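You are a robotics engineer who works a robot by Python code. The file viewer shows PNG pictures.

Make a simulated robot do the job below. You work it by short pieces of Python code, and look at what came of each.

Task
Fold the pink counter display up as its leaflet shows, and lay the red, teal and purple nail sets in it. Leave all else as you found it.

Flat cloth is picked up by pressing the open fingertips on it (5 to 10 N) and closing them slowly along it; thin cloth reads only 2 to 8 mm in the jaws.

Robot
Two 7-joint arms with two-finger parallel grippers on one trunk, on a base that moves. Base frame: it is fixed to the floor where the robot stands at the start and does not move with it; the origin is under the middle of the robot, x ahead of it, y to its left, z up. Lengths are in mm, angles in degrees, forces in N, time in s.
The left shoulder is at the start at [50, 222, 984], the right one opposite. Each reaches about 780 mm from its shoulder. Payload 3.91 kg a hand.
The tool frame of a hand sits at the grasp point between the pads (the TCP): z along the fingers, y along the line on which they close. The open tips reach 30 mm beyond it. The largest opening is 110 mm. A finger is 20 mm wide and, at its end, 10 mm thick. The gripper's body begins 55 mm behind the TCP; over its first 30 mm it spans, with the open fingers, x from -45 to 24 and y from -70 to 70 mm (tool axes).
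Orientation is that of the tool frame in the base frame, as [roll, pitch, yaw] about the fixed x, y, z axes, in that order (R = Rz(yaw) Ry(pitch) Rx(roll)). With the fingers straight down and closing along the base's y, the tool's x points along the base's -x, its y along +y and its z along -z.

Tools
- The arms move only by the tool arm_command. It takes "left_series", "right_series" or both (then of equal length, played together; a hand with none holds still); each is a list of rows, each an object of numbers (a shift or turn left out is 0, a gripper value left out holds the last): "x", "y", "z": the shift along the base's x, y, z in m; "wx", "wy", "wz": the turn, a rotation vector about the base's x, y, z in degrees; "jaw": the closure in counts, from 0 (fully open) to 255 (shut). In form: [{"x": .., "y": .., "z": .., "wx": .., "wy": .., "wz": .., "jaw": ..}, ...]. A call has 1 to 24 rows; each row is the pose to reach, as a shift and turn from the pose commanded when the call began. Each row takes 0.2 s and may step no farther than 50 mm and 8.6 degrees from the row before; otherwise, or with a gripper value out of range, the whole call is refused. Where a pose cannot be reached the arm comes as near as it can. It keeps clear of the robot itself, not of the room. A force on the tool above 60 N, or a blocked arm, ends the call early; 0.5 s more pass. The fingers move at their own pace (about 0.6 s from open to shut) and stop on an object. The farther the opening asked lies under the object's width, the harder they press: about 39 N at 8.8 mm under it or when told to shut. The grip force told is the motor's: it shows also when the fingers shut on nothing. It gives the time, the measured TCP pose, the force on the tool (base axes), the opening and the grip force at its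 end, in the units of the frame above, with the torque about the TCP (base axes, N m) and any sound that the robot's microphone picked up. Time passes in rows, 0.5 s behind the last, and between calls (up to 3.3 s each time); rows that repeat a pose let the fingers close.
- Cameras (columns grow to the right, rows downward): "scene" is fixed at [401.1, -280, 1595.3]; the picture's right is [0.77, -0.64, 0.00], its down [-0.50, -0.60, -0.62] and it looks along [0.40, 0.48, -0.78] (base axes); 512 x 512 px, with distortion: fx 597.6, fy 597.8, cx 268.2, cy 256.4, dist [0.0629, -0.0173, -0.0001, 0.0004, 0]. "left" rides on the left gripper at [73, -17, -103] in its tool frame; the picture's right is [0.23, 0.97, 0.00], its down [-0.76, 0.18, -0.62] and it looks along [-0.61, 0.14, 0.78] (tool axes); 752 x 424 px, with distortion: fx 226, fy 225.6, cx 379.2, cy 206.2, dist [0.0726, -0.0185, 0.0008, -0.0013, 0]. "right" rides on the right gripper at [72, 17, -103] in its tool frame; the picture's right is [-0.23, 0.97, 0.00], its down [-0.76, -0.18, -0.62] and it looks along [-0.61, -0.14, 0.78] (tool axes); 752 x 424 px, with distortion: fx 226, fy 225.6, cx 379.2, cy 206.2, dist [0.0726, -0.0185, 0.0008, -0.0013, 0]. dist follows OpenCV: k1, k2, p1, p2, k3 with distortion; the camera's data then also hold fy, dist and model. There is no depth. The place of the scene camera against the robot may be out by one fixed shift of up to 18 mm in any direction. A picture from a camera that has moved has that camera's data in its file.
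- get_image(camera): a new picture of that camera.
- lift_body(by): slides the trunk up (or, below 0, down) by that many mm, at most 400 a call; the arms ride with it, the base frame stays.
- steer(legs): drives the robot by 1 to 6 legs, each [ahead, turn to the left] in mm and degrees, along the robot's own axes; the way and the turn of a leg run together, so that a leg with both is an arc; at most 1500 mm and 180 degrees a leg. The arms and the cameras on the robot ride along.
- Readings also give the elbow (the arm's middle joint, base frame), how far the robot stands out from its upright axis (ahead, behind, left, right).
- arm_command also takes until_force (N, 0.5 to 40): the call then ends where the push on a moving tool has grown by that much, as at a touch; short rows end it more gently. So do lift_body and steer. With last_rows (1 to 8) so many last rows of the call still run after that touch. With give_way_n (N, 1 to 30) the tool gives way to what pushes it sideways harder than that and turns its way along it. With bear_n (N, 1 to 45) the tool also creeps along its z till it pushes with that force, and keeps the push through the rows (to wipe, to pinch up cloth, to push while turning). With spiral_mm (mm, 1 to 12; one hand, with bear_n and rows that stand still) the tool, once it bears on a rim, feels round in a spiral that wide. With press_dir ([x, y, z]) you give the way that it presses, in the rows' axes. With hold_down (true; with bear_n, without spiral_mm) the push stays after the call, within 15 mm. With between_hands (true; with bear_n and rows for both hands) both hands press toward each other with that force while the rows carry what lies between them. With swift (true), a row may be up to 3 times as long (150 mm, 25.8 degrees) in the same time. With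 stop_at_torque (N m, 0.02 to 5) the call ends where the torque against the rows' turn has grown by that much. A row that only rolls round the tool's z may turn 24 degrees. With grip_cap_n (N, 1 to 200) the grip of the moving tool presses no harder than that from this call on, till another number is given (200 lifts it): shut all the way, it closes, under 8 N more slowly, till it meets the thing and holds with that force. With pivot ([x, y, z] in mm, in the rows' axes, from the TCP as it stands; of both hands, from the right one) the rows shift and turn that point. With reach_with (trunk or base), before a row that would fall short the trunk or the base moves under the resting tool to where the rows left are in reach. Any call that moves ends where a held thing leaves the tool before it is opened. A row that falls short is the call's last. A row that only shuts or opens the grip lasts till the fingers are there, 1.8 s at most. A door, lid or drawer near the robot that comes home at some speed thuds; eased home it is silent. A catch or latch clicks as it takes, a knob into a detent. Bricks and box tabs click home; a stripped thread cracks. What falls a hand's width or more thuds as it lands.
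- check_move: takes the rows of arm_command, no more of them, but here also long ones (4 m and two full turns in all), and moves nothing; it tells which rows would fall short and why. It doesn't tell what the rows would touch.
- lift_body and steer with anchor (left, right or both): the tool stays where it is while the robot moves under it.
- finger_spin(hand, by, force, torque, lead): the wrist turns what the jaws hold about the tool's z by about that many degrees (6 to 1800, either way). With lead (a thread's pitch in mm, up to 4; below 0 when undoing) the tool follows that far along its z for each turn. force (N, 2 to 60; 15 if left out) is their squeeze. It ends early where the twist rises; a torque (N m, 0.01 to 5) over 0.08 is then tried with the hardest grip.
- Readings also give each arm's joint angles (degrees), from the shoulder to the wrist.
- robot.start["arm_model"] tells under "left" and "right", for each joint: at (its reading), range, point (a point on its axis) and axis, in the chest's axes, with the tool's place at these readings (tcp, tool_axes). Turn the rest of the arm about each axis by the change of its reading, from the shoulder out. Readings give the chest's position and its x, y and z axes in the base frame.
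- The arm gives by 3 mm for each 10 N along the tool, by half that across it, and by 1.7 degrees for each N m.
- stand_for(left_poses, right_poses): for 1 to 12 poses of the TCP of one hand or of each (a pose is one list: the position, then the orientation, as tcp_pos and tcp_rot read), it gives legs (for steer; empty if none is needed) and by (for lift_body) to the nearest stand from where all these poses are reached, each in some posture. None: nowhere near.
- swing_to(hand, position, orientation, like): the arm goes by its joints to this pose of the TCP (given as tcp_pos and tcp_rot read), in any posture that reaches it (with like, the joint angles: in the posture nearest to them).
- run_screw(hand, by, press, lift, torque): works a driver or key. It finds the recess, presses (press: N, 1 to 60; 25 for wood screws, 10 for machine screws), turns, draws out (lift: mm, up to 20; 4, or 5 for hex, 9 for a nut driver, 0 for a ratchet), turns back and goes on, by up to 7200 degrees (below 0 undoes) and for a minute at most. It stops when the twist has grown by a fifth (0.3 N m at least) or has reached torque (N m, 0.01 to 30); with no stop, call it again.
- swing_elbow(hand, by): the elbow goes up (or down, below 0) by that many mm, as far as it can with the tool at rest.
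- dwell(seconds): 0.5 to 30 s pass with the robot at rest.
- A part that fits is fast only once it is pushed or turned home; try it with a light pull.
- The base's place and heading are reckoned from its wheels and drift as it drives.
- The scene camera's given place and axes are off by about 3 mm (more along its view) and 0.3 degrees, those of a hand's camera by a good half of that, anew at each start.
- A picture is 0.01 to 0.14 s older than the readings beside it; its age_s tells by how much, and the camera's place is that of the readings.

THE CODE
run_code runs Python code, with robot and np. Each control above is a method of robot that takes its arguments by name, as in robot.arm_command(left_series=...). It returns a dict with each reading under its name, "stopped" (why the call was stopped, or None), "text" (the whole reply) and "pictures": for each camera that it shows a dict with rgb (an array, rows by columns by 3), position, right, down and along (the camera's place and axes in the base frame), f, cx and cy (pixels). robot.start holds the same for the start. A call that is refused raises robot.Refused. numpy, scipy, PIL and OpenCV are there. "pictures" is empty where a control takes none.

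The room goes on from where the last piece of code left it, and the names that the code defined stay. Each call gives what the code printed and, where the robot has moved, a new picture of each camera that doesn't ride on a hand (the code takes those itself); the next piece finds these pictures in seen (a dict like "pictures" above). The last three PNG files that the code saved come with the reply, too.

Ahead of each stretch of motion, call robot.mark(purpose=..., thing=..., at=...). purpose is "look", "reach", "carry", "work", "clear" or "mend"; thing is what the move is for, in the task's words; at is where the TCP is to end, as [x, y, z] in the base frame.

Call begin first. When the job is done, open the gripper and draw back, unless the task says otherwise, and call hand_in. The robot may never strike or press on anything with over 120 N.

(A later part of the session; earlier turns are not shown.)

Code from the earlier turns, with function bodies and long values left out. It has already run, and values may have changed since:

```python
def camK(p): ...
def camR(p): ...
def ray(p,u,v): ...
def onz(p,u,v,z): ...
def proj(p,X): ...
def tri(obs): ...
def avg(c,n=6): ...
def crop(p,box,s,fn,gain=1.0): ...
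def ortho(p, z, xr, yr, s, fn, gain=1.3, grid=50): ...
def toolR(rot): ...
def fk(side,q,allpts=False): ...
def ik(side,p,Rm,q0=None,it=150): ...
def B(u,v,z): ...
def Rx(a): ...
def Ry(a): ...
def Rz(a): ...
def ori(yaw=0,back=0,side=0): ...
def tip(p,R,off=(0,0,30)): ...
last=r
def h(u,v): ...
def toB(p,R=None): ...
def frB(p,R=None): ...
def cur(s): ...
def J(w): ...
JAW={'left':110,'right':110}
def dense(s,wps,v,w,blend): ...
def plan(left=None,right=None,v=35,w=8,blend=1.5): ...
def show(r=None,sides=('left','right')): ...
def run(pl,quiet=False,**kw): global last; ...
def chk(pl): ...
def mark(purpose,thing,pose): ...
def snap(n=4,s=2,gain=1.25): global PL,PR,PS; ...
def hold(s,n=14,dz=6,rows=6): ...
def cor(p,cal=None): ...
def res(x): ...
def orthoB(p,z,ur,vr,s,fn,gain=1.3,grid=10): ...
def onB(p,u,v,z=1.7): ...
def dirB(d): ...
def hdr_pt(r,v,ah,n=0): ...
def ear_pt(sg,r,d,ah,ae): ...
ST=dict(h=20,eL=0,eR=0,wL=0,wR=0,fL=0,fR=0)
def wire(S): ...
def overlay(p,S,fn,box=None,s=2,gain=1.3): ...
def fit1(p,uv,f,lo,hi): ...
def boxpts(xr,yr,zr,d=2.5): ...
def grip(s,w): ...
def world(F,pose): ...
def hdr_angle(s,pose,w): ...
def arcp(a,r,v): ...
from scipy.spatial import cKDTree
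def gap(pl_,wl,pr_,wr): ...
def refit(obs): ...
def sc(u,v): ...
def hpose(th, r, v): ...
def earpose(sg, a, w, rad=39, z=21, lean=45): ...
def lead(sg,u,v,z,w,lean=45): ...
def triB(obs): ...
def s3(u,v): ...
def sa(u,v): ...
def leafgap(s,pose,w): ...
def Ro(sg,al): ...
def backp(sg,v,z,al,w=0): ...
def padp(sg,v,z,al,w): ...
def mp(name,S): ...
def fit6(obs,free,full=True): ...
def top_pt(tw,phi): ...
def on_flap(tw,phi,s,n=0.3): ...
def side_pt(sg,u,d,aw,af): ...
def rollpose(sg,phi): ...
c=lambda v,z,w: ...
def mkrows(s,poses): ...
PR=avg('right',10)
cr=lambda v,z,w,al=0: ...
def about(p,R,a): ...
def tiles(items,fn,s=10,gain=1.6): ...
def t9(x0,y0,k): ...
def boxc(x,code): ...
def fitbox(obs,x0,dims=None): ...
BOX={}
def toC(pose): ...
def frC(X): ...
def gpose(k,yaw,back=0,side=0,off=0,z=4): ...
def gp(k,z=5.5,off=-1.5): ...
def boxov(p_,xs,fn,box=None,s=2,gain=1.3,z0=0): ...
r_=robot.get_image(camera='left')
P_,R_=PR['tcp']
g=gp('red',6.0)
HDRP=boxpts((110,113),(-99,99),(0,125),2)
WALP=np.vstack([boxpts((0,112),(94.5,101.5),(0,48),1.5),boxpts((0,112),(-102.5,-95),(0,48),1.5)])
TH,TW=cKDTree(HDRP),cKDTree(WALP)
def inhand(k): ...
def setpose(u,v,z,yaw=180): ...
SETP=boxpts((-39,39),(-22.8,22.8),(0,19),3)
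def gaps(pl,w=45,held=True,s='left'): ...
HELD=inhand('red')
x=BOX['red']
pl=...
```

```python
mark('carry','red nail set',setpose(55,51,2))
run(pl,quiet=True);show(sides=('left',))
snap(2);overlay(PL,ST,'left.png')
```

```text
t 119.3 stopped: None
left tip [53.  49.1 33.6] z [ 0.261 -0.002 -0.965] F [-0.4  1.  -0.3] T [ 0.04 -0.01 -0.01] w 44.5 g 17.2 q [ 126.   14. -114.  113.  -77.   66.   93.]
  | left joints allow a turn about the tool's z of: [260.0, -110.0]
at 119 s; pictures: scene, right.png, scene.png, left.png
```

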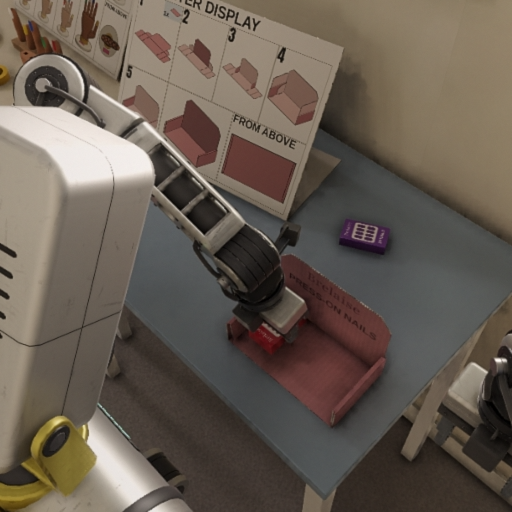

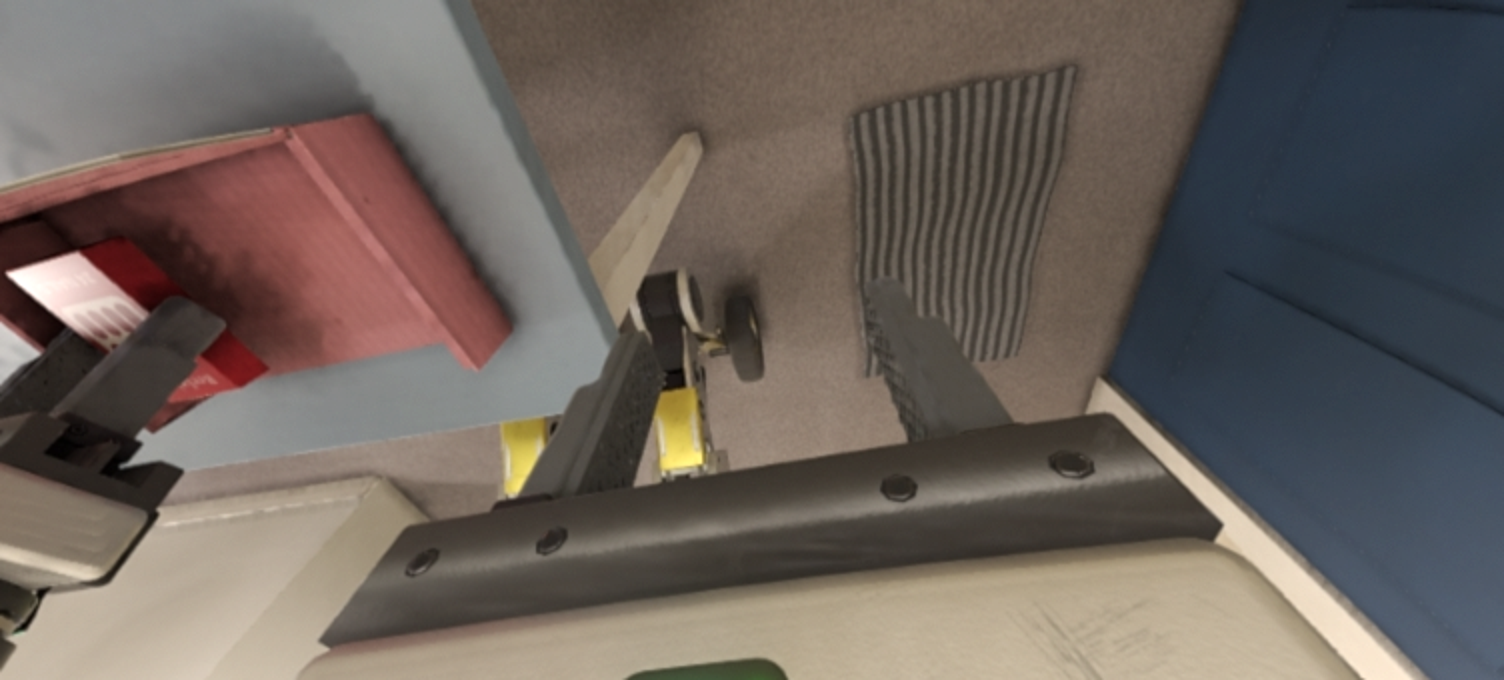

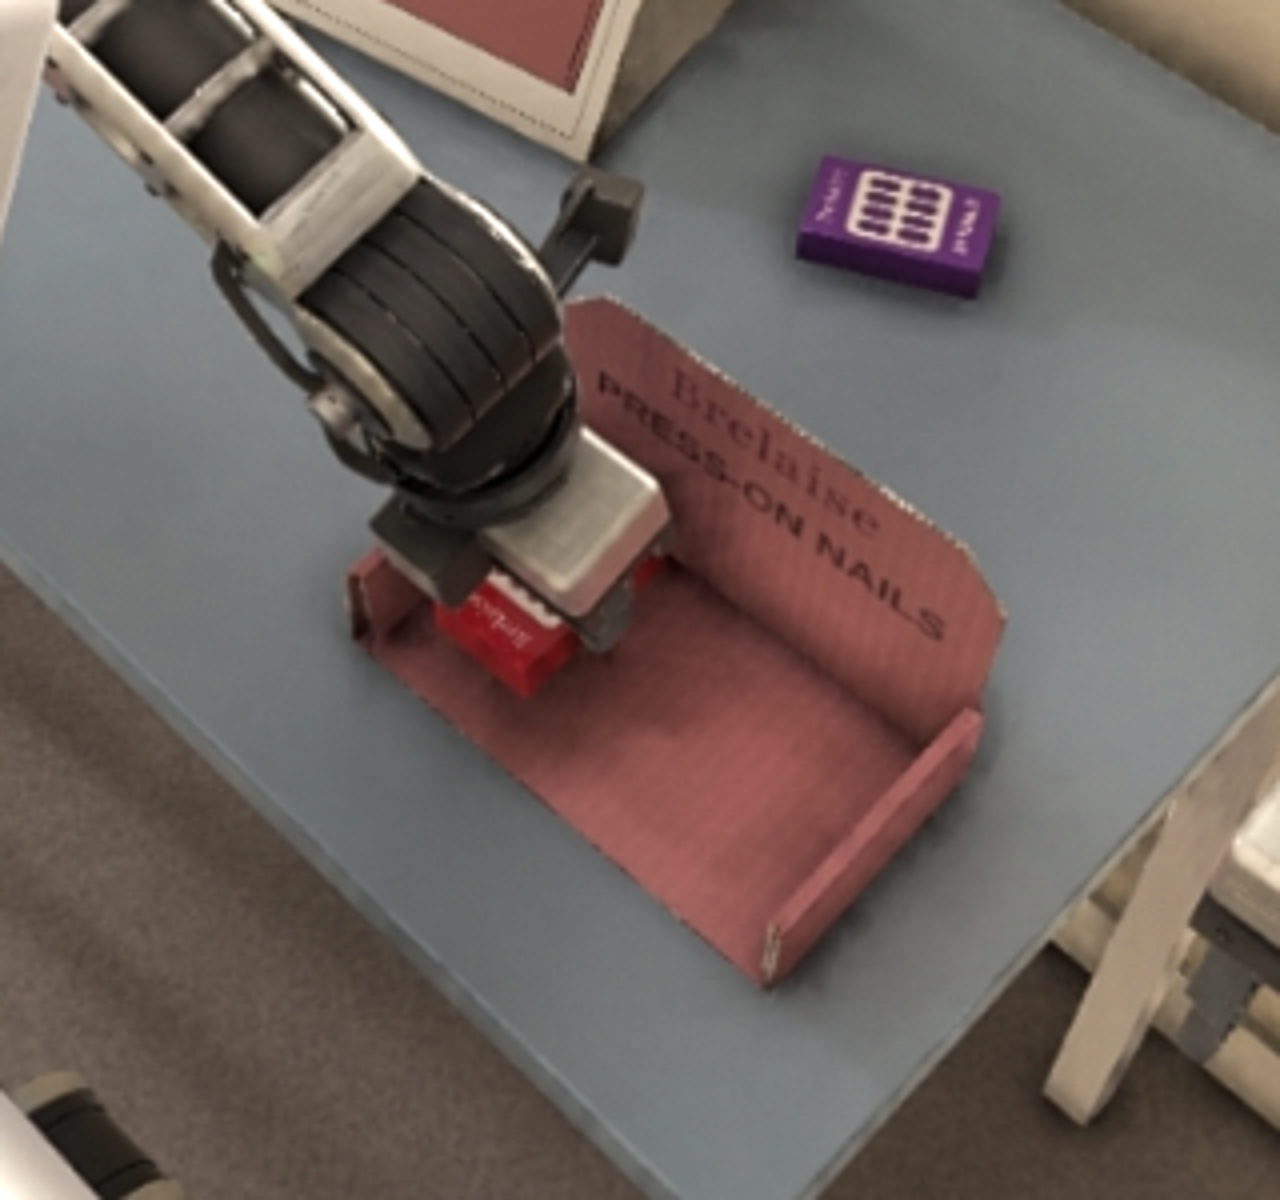

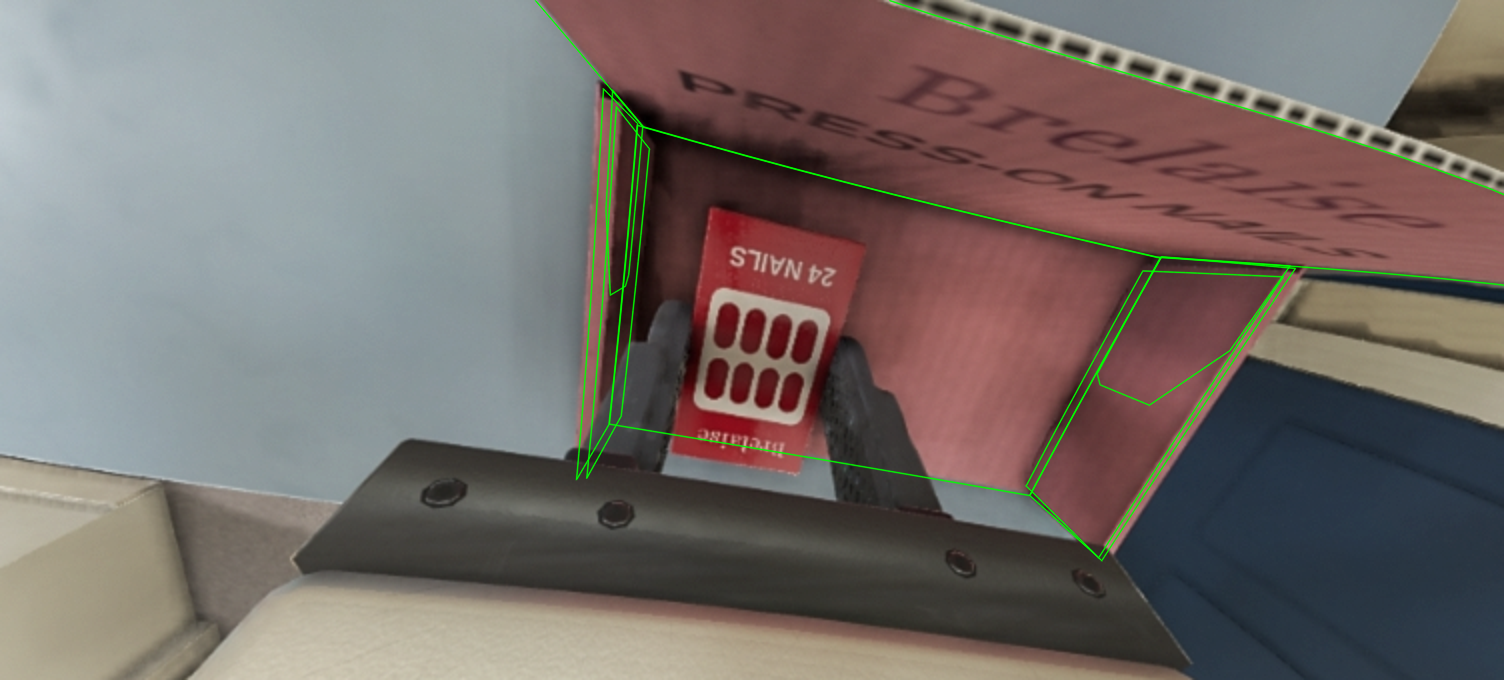

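```python
mark('carry','red nail set',setpose(55,51.5,1.7))
pl=plan(left=[(*setpose(55,51.5,6),None,10),(*setpose(55,51.5,1.4),None,4)],blend=0.8)
run(pl,quiet=True,until_force=4);show(sides=('left',))
snap(2)
```

```text
t 120.9 stopped: None
left tip [59.5 53.3  8.1] z [ 0.257  0.003 -0.966] F [0.2 0.2 1.8] T [ 0.01 -0.04  0.04] w 44.5 g 17.9 q [ 124.   13. -116.  113.  -80.   64.   95.]
  | left joints allow a turn about the tool's z of: [260.0, -80.0]
at 121 s; pictures: scene, left.png, right.png, scene.png
```

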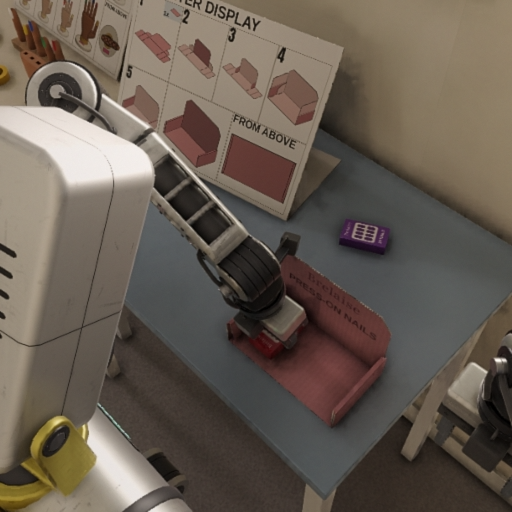

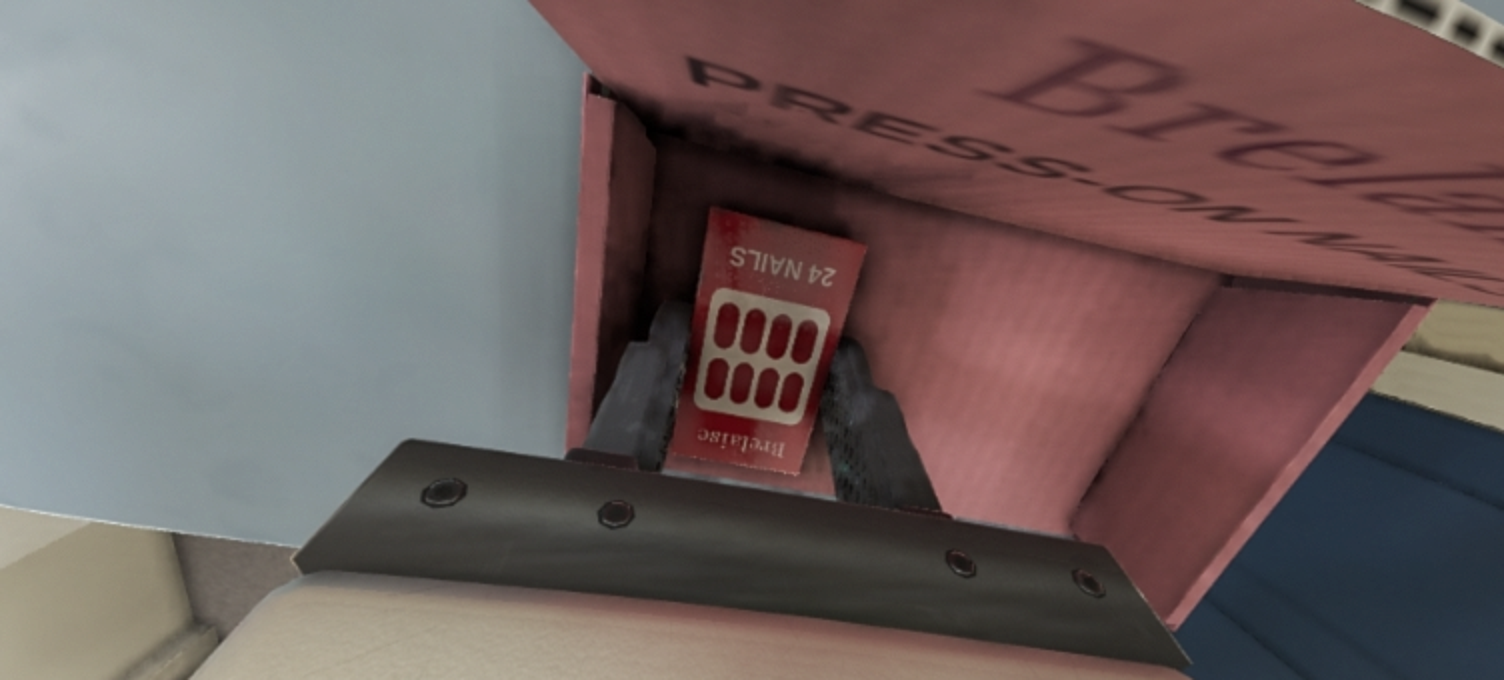

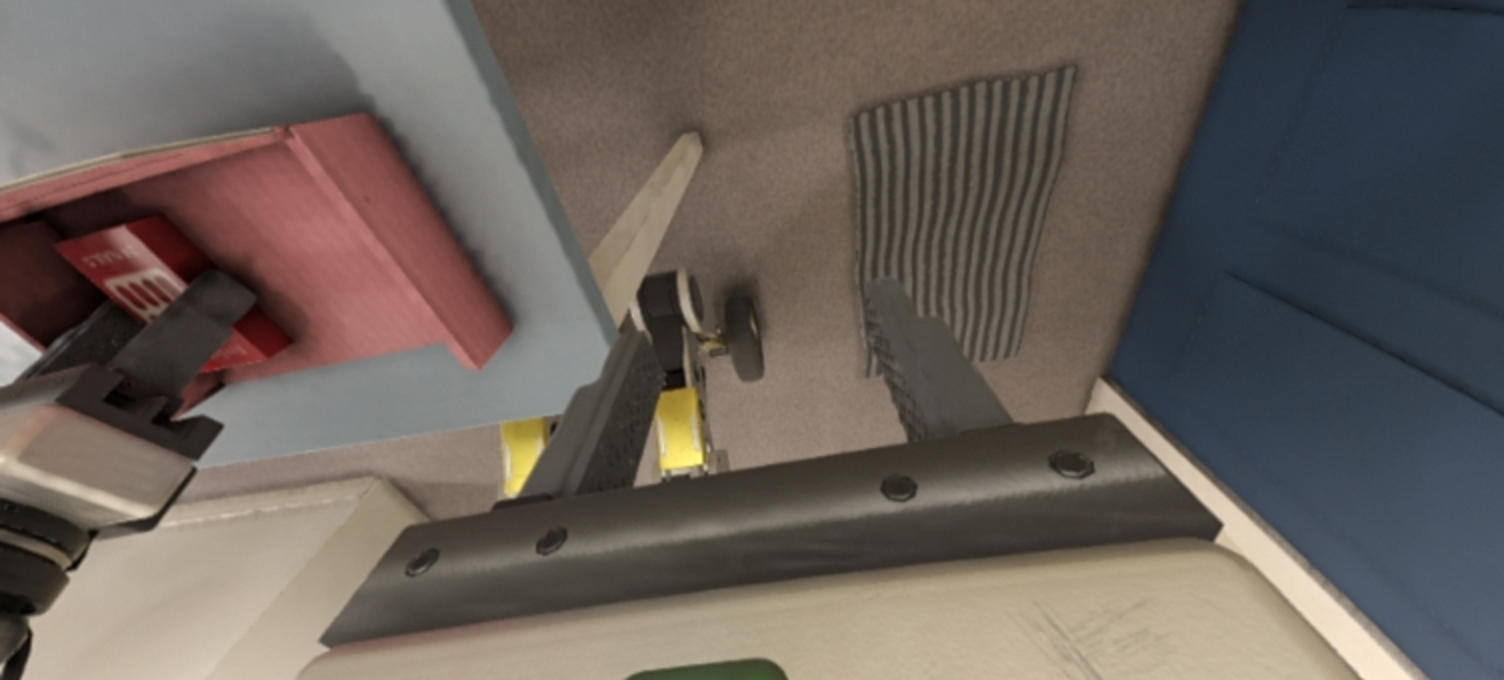

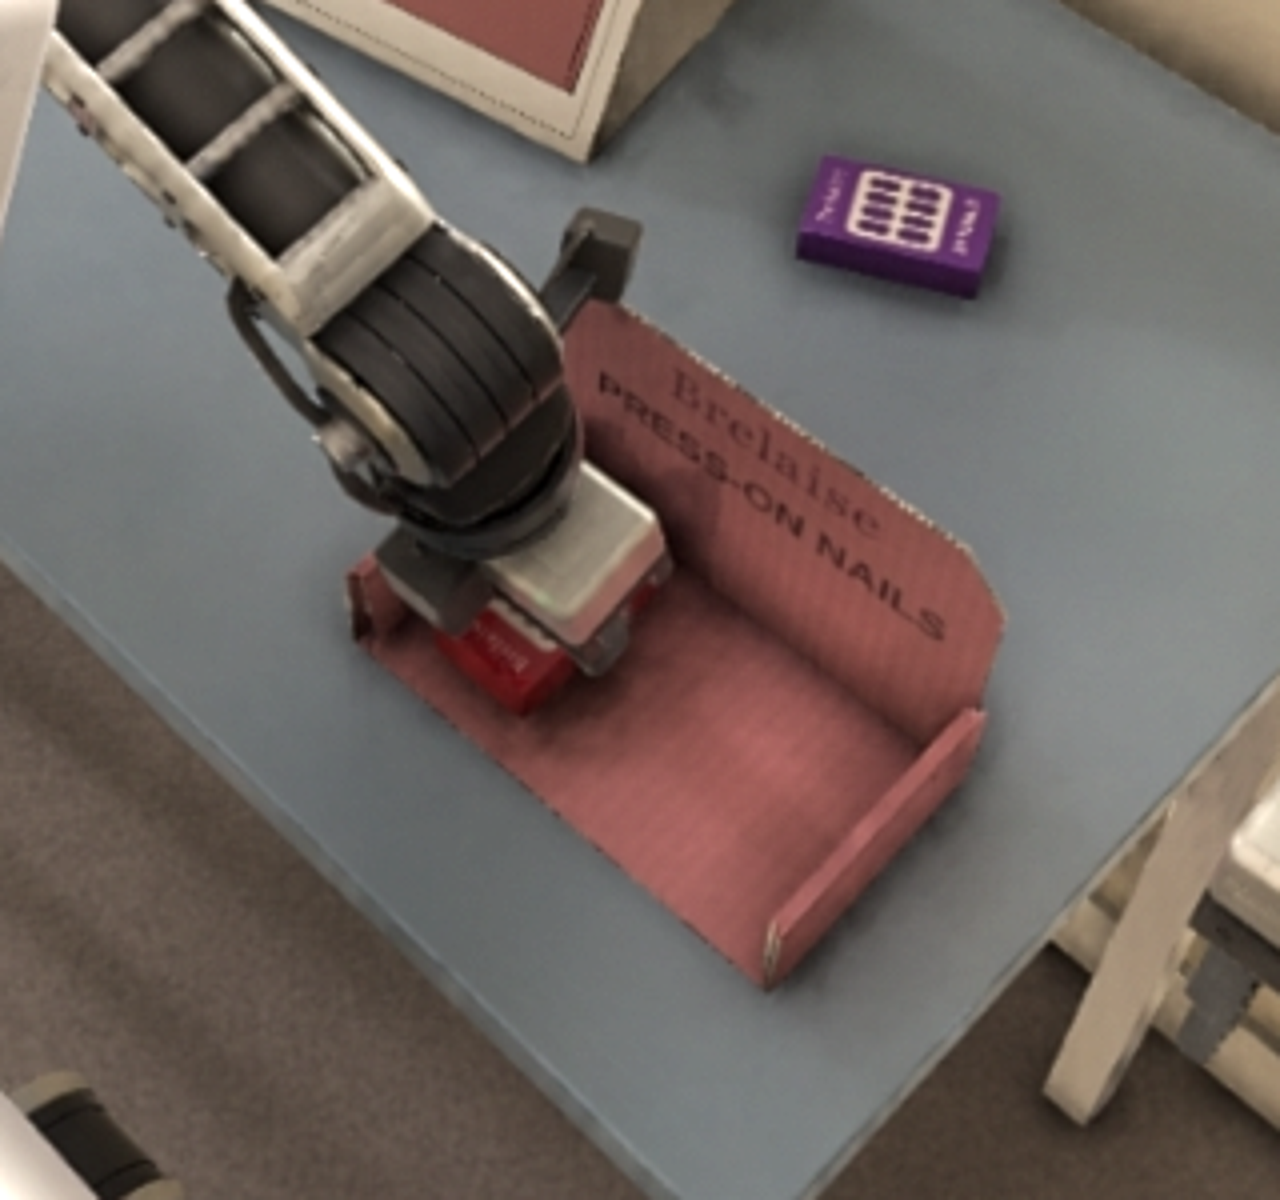

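```python
p0,R0_=cur('left')
BOX['red'][:3]=[*(p0+R0_@HELD[0])[:2],180];print(BOX['red'])
JAW['left']=49
pl=plan(left=[(p0+[-1,-0.7,22],R0_,49,14),(p0+[-8,-0.7,70],R0_,49,26),(*tip((46,190,84),ori(164,-15)),54,42),(*gp('teal',70),68,44),(*gp('teal',42),68,25)],blend=1.2)
JAW['left']=0
chk(pl);gaps(pl,held=False);print(leafgap('left',gp('teal'),68))
```

```text
[ 59.22053641  52.87611621 180.          77.61545208  45.73462834
  19.11695971]
rows 19 every row is in reach
[59.3 53.1 13.2] hdr 25.2 wall 1.5 leaf 205.0
[58.6 52.7 26.6] hdr 38.1 wall 1.9 leaf 207.2
[55.9 52.6 47.7] hdr 44.4 wall 7.4 leaf 213.5
[52.4 53.2 71.7] hdr 47.9 wall 22.3 leaf 222.8
[50.4 81.  79.3] hdr 48.9 wall 29.3 leaf 213.4
[ 48.9 120.2  81. ] hdr 55.1 wall 30.4 leaf 201.1
[ 47.3 159.5  82.7] hdr 65.3 wall 40.4 leaf 194.9
[ 47.3 199.1  83.6] hdr 89.3 wall 70.5 leaf 188.0
[ 52.2 239.8  82.2] hdr 120.3 wall 106.2 leaf 175.7
[ 57.2 280.6  80.7] hdr 151.5 wall 144.8 leaf 163.4
[ 62.1 321.3  79.2] hdr 188.0 wall 184.8 leaf 151.5
[ 67.  362.2  77.7] hdr 227.6 wall 225.8 leaf 139.8
[ 71.8 403.   76.2] hdr 269.3 wall 267.5 leaf 128.4
[ 76.5 444.   74.7] hdr 304.1 wall 309.8 leaf 117.3
[ 81.1 483.8  73.3] hdr 338.6 wall 351.6 leaf 106.8
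[ 85.8 524.9  71.8] hdr 375.1 wall 395.1 leaf 96.3
[ 90.3 564.9  69.7] hdr 411.3 wall 431.8 leaf 86.1
[ 91.4 574.1  51.1] hdr 416.4 wall 433.3 leaf 75.1
[ 91.4 574.1  42. ] hdr 415.0 wall 430.4 leaf 70.8
45.9
at 121 s; pictures: scene
```

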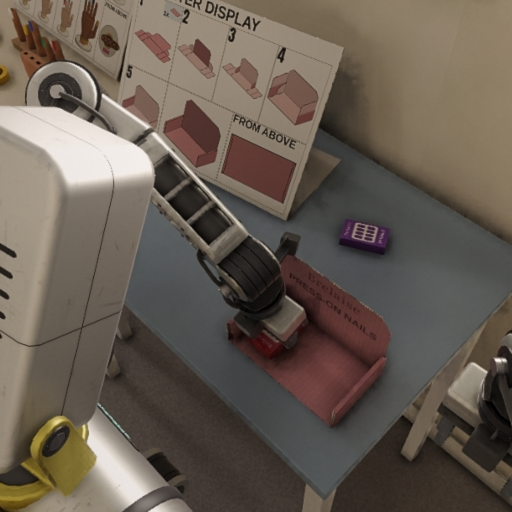

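```python
mark('clear','red nail set',(p0,R0_))
run({'left':[(p0,R0_,49)]},quiet=True);show(sides=('left',))
if last['left_grip_width']>47 and not last['stopped']:
    p1,R1_=cur('left');dv=52.6-(p1+R1_@[0,0,30])[1]
    pl=plan(left=[(p1+[-1,dv,22],R1_,49,14),(p1+[-8,dv,70],R1_,49,26),(*tip((46,190,84),ori(164,-15)),54,42),(*gp('teal',62),68,44),(*gp('teal',7),66,18)],blend=1.2)
    mark('reach','teal nail set',gp('teal',7))
    run(pl,quiet=True);show(sides=('left',))
snap(2);boxov(PL,BOX.values(),'left.png');boxov(PS,[BOX['red']],'scene.png',s=4,z0=1.7)
```

```text
t 121.7 stopped: None
left tip [58.3 51.8  6. ] z [ 0.257  0.003 -0.966] F [ 0.5  0.2 -0.3] T [-0.   -0.01 -0.02] w 48.6 g 0.0 q [ 124.   13. -116.  113.  -80.   64.   95.]
  | left_mean force: [0.41, 0.27, 0.52]
  | right_mean force: [0.15, -0.12, 0.16]
  | left joints allow a turn about the tool's z of: [260.0, -80.0]
t 126.2 stopped: None
left tip [ 91.3 575.7  10.8] z [ 0.101 -0.238 -0.966] F [ 0.2 -0.6 -0.7] T [ 0.    0.   -0.01] w 67.4 g 0.0 q [ 123.   81. -122.   70.  -71.   89.  -78.]
  | left joints allow a turn about the tool's z of: [90.0, -250.0]
at 126 s; pictures: scene, right.png, left.png, scene.png
```

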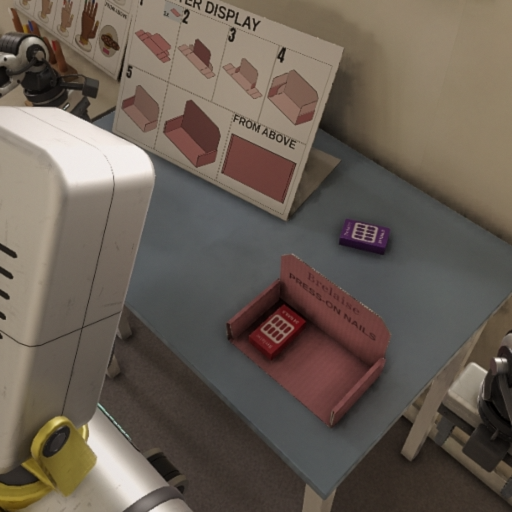

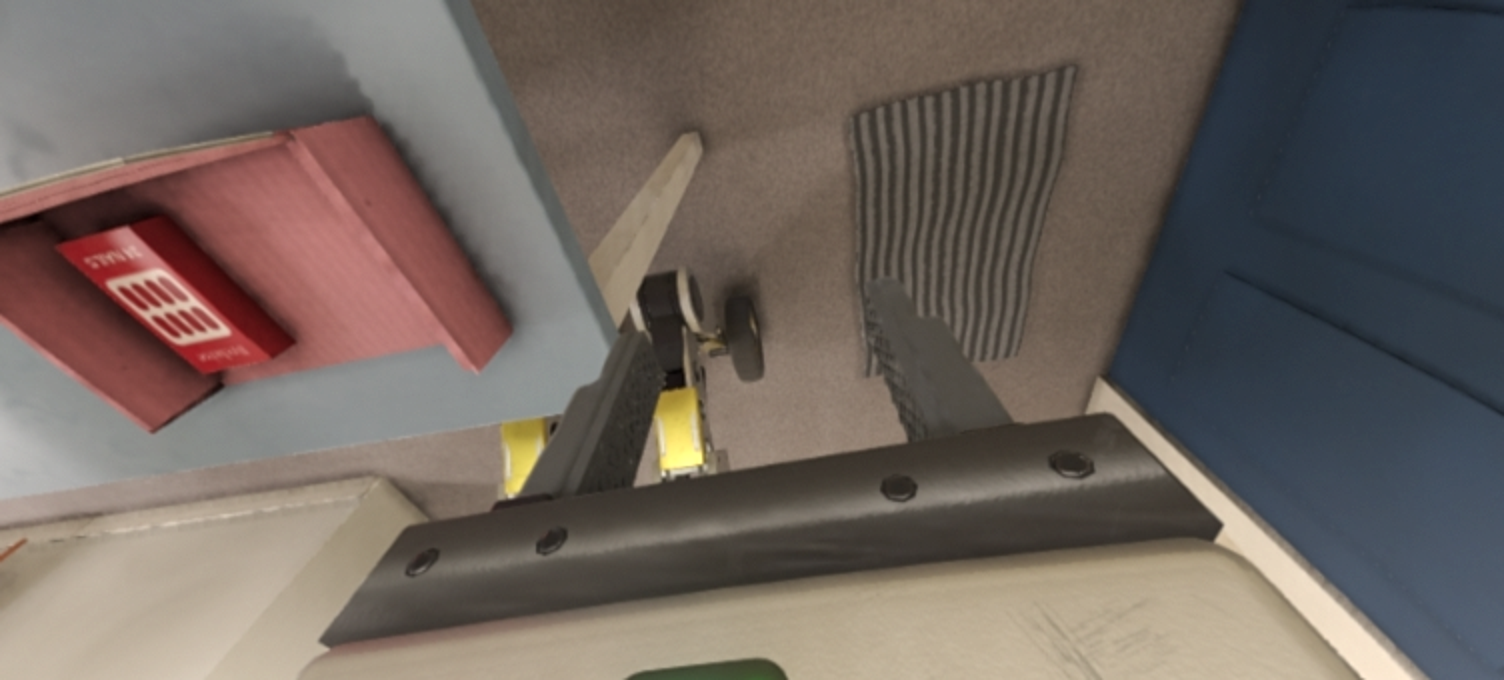

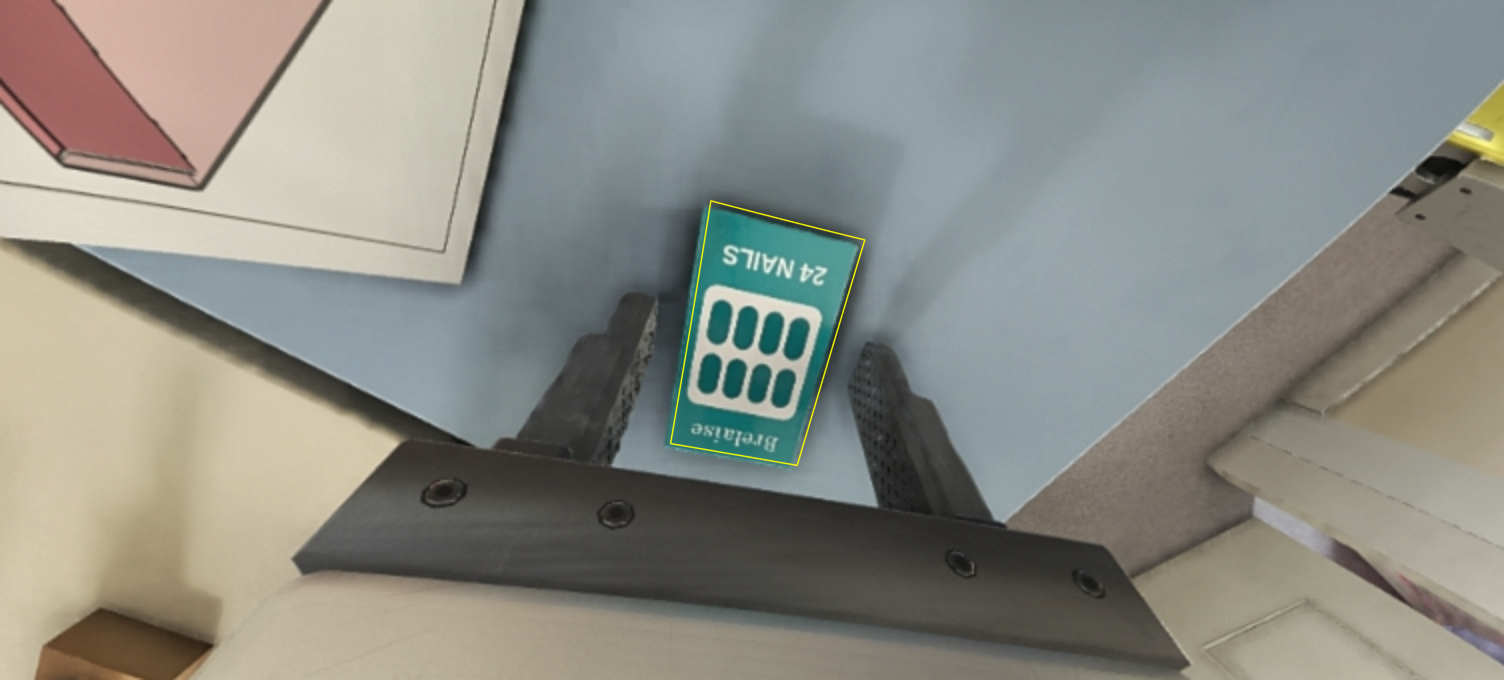

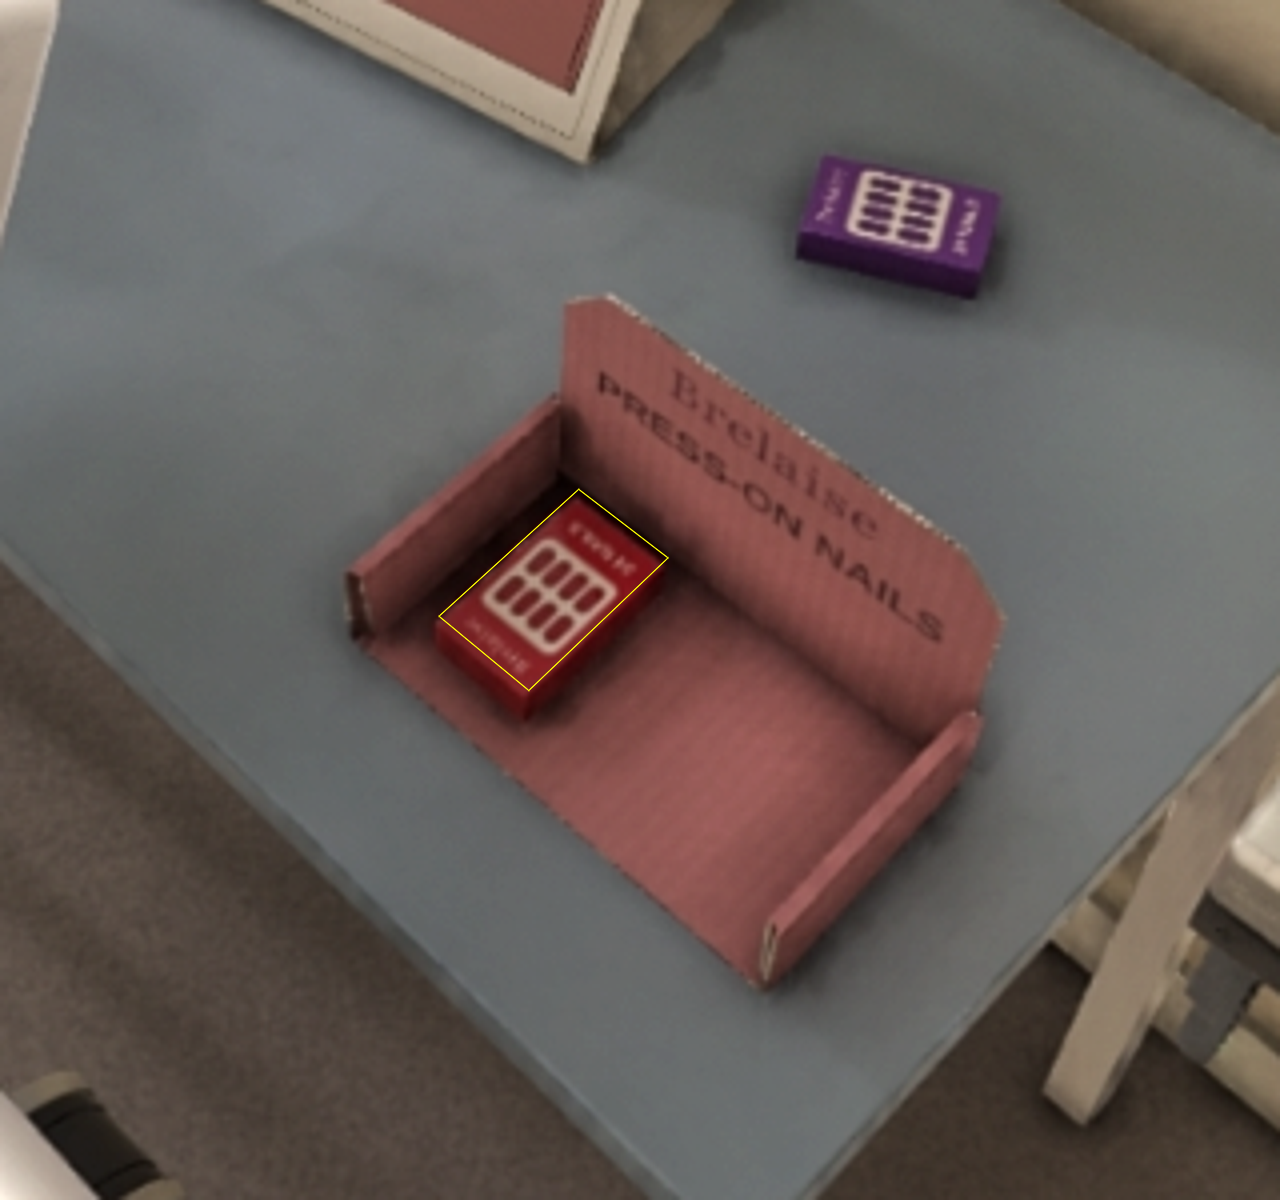

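```python
DIM=np.array([77.5,45.5,19])
x,e=fitbox([(PL,(-1,-1,1),h(704,203)),(PL,(-1,1,1),h(858,243)),(PL,(1,1,1),h(793,466)),(PL,(1,-1,1),h(667,447))],BOX['teal'],dims=DIM);print(x.round(1),e);BOX['teal']=x
x,e=fitbox([(PS,(-1,-1,1),sc(578,499)),(PS,(-1,1,1),sc(667,567)),(PS,(1,-1,1),sc(437,624)),(PS,(1,1,0),sc(523,717)),(PS,(1,-1,0),sc(438,646)),(PR,(-1,-1,1),h(57,245)),(PR,(-1,1,1),h(128,224)),(PR,(1,1,1),h(272,359)),(PR,(1,-1,1),h(203,373)),(PR,(1,1,0),h(294,343)),(PR,(-1,1,0),h(161,216))],BOX['red'],dims=DIM+[0,0,1]);print(x.round(1),e);BOX['red']=x
g=gp('teal',6.5)
mark('reach','teal nail set',g)
run({'left':[(*g,56),(*g,0)]},grip_cap_n=18,quiet=True);show(sides=('left',))
snap(2);boxov(PL,BOX.values(),'left.png');overlay(PS,ST,'scene.png');overlay(PR,ST,'right.png')
```

```text
[ 91.3 577.1 112.5  77.5  45.5  19. ] 0.33079890312582116
[ 55.8  53.4 179.8  77.3  44.9  19.7] 1.2748866900168074
t 128.0 stopped: None
left tip [ 92.4 575.5   5.1] z [ 0.096 -0.239 -0.966] F [-0.4 -0.   0.2] T [-0.03  0.02  0.02] w 44.7 g 19.4 q [ 122.   80. -122.   70.  -70.   88.  -78.]
  | left joints allow a turn about the tool's z of: [90.0, -250.0]
at 128 s; pictures: scene, left.png, scene.png, right.png
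```

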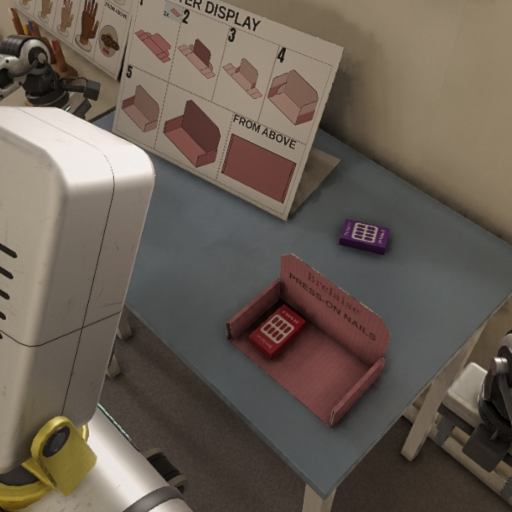

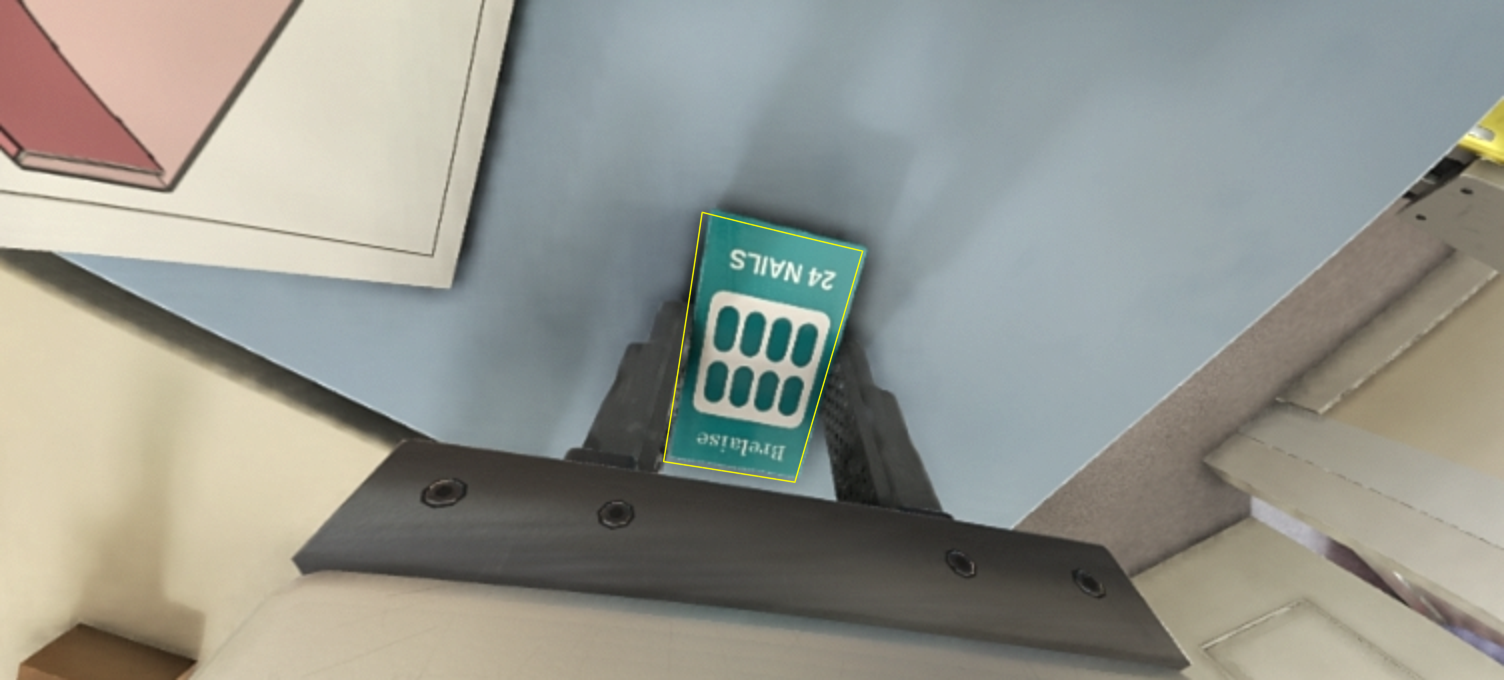

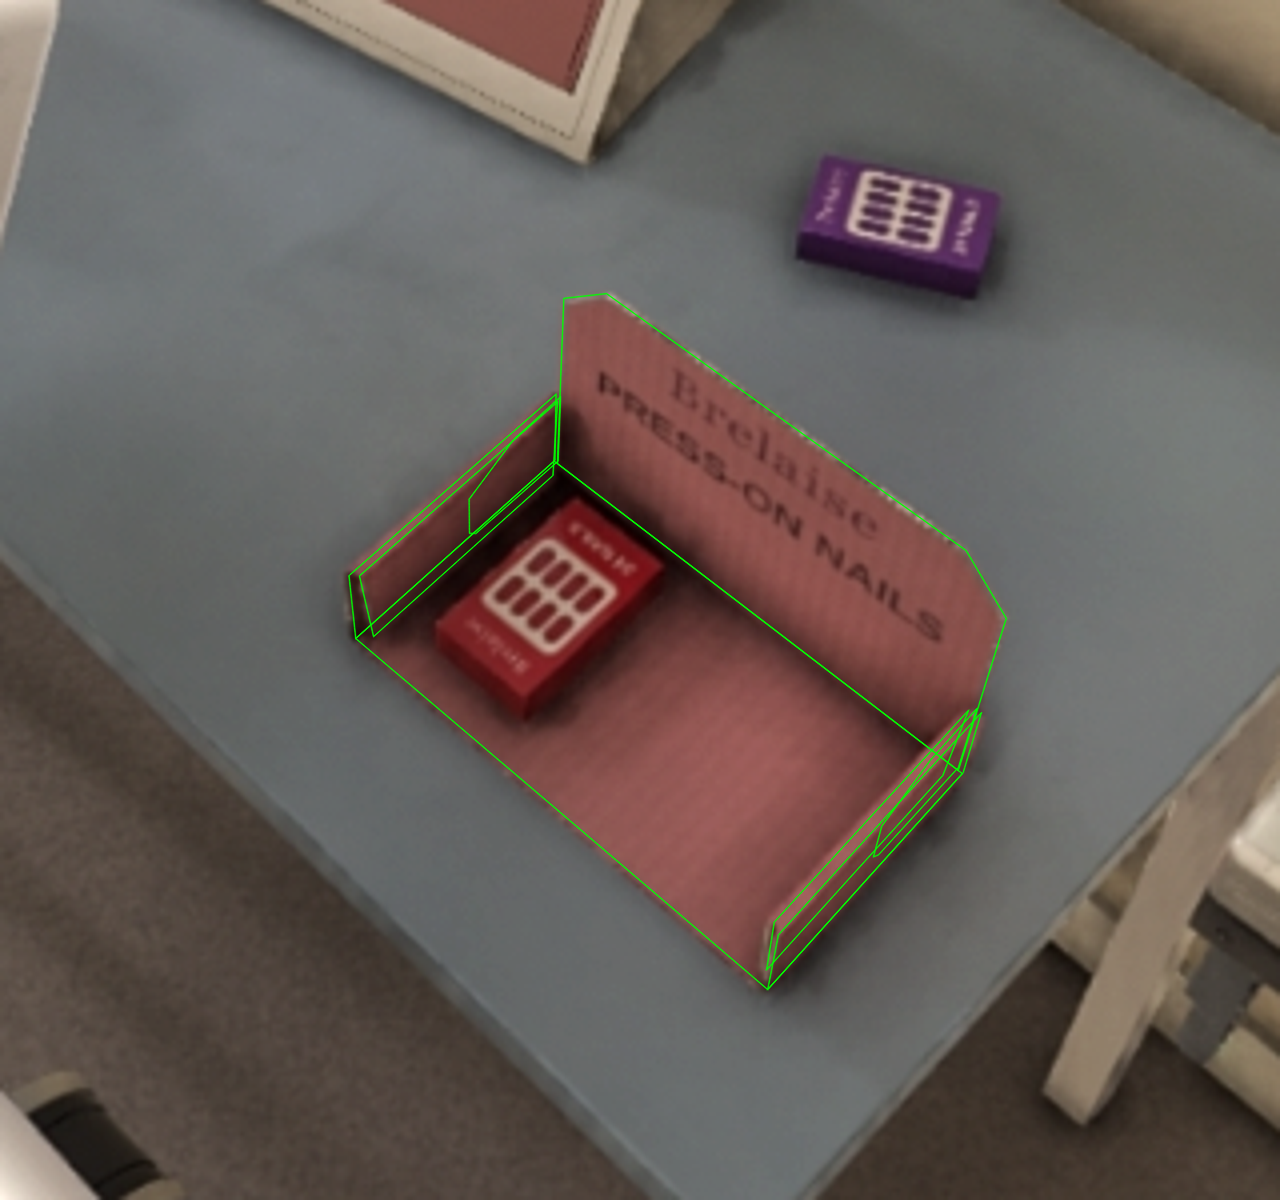

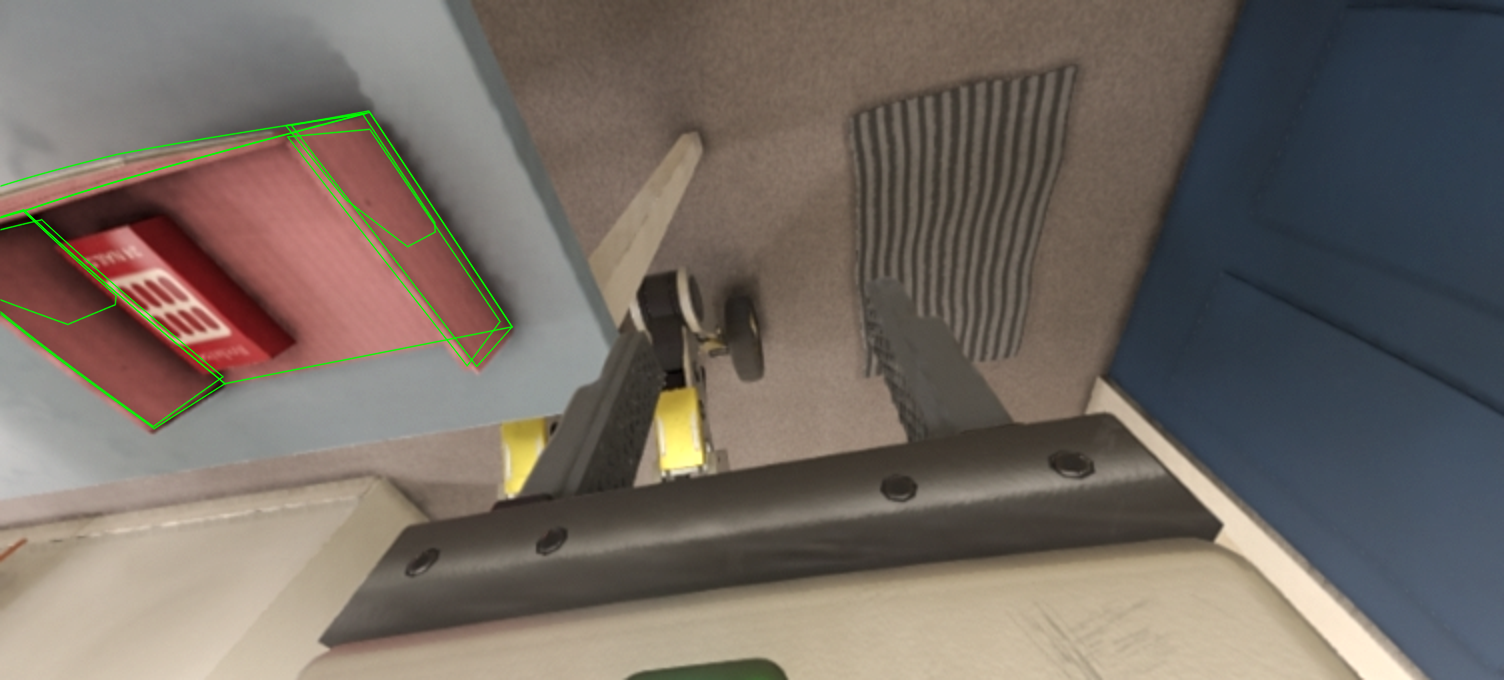

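```python
HELD=inhand('teal');HELD=(HELD[0]*[1,0,1],HELD[1]);print(HELD[0].round(1))
x=BOX['teal']
pl=plan(left=[(*setpose(x[0]-3,x[1]-8,30,x[2]),None,22),(*setpose(44,170,76,163),None,44),(*setpose(50,40,72,178),None,40),(*setpose(55,-9,48,180),None,28),(*setpose(56,-9,12,180),None,16)],blend=1.3)
chk(pl);gaps(pl)
```

```text
[-3.2  0.  34.4]
rows 20 every row is in reach
[ 91.6 573.5  12.4] hdr 411.1 wall 421.2 leaf 58.1
[ 89.2 566.   31.9] hdr 405.7 wall 419.6 leaf 68.8
[ 85.2 530.1  39.4] hdr 373.0 wall 385.2 leaf 80.6
[ 80.8 488.1  44.2] hdr 335.0 wall 343.1 leaf 92.5
[ 76.4 446.2  49.1] hdr 298.1 wall 301.5 leaf 104.6
[ 71.9 404.3  53.9] hdr 262.3 wall 260.2 leaf 117.0
[ 67.4 362.5  58.7] hdr 223.9 wall 219.4 leaf 129.7
[ 62.9 320.7  63.6] hdr 184.0 wall 179.2 leaf 142.7
[ 58.2 279.   68.4] hdr 144.9 wall 139.7 leaf 156.0
[ 53.6 237.3  73.2] hdr 106.9 wall 101.2 leaf 169.5
[ 48.8 195.6  78.1] hdr 71.2 wall 64.8 leaf 183.4
[ 46.6 155.2  80.6] hdr 41.6 wall 35.2 leaf 193.9
[ 48.4 116.9  79.5] hdr 26.9 wall 26.4 leaf 200.3
[50.2 78.7 78.3] hdr 20.4 wall 25.2 leaf 212.9
[52.  41.8 76.1] hdr 20.0 wall 32.3 leaf 229.7
[54.4 16.1 65.4] hdr 18.2 wall 48.0 leaf 240.0
[56.7 -6.1 53.3] hdr 16.2 wall 56.4 leaf 250.1
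[57.3 -9.  38.1] hdr 15.6 wall 48.9 leaf 248.8
[57.8 -9.  22.6] hdr 15.2 wall 48.0 leaf 246.4
[57.9 -9.  17.1] hdr 15.0 wall 43.7 leaf 245.8
at 128 s; pictures: scene
```

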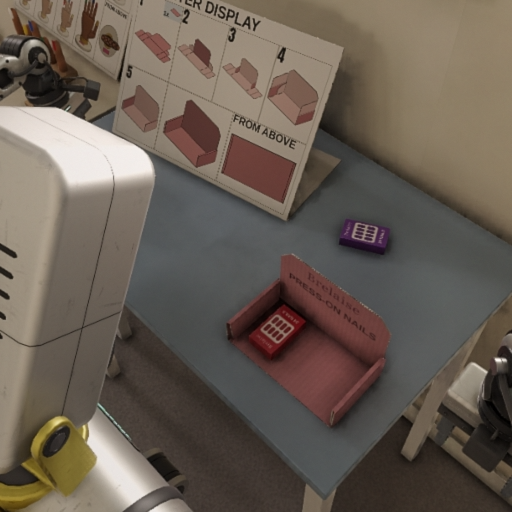

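```python
mark('carry','teal nail set',setpose(56,8,2))
run(pl,quiet=True);show(sides=('left',));CMD=pl['left'][-1][:2]
snap(2);overlay(PL,ST,'a.png');boxov(PL,[BOX['red']],'left.png',z0=1)
```

```text
t 132.4 stopped: None
left tip [ 56.8 -10.1  15.3] z [ 0.254 -0.001 -0.967] F [ 0.1  0.2 -0.7] T [ 0.02 -0.   -0.03] w 44.7 g 18.7 q [ 123.    2. -113.  102.  -76.   66.   95.]
  | left joints allow a turn about the tool's z of: [260.0, -100.0]
at 132 s; pictures: scene, scene.png, a.png, left.png
```

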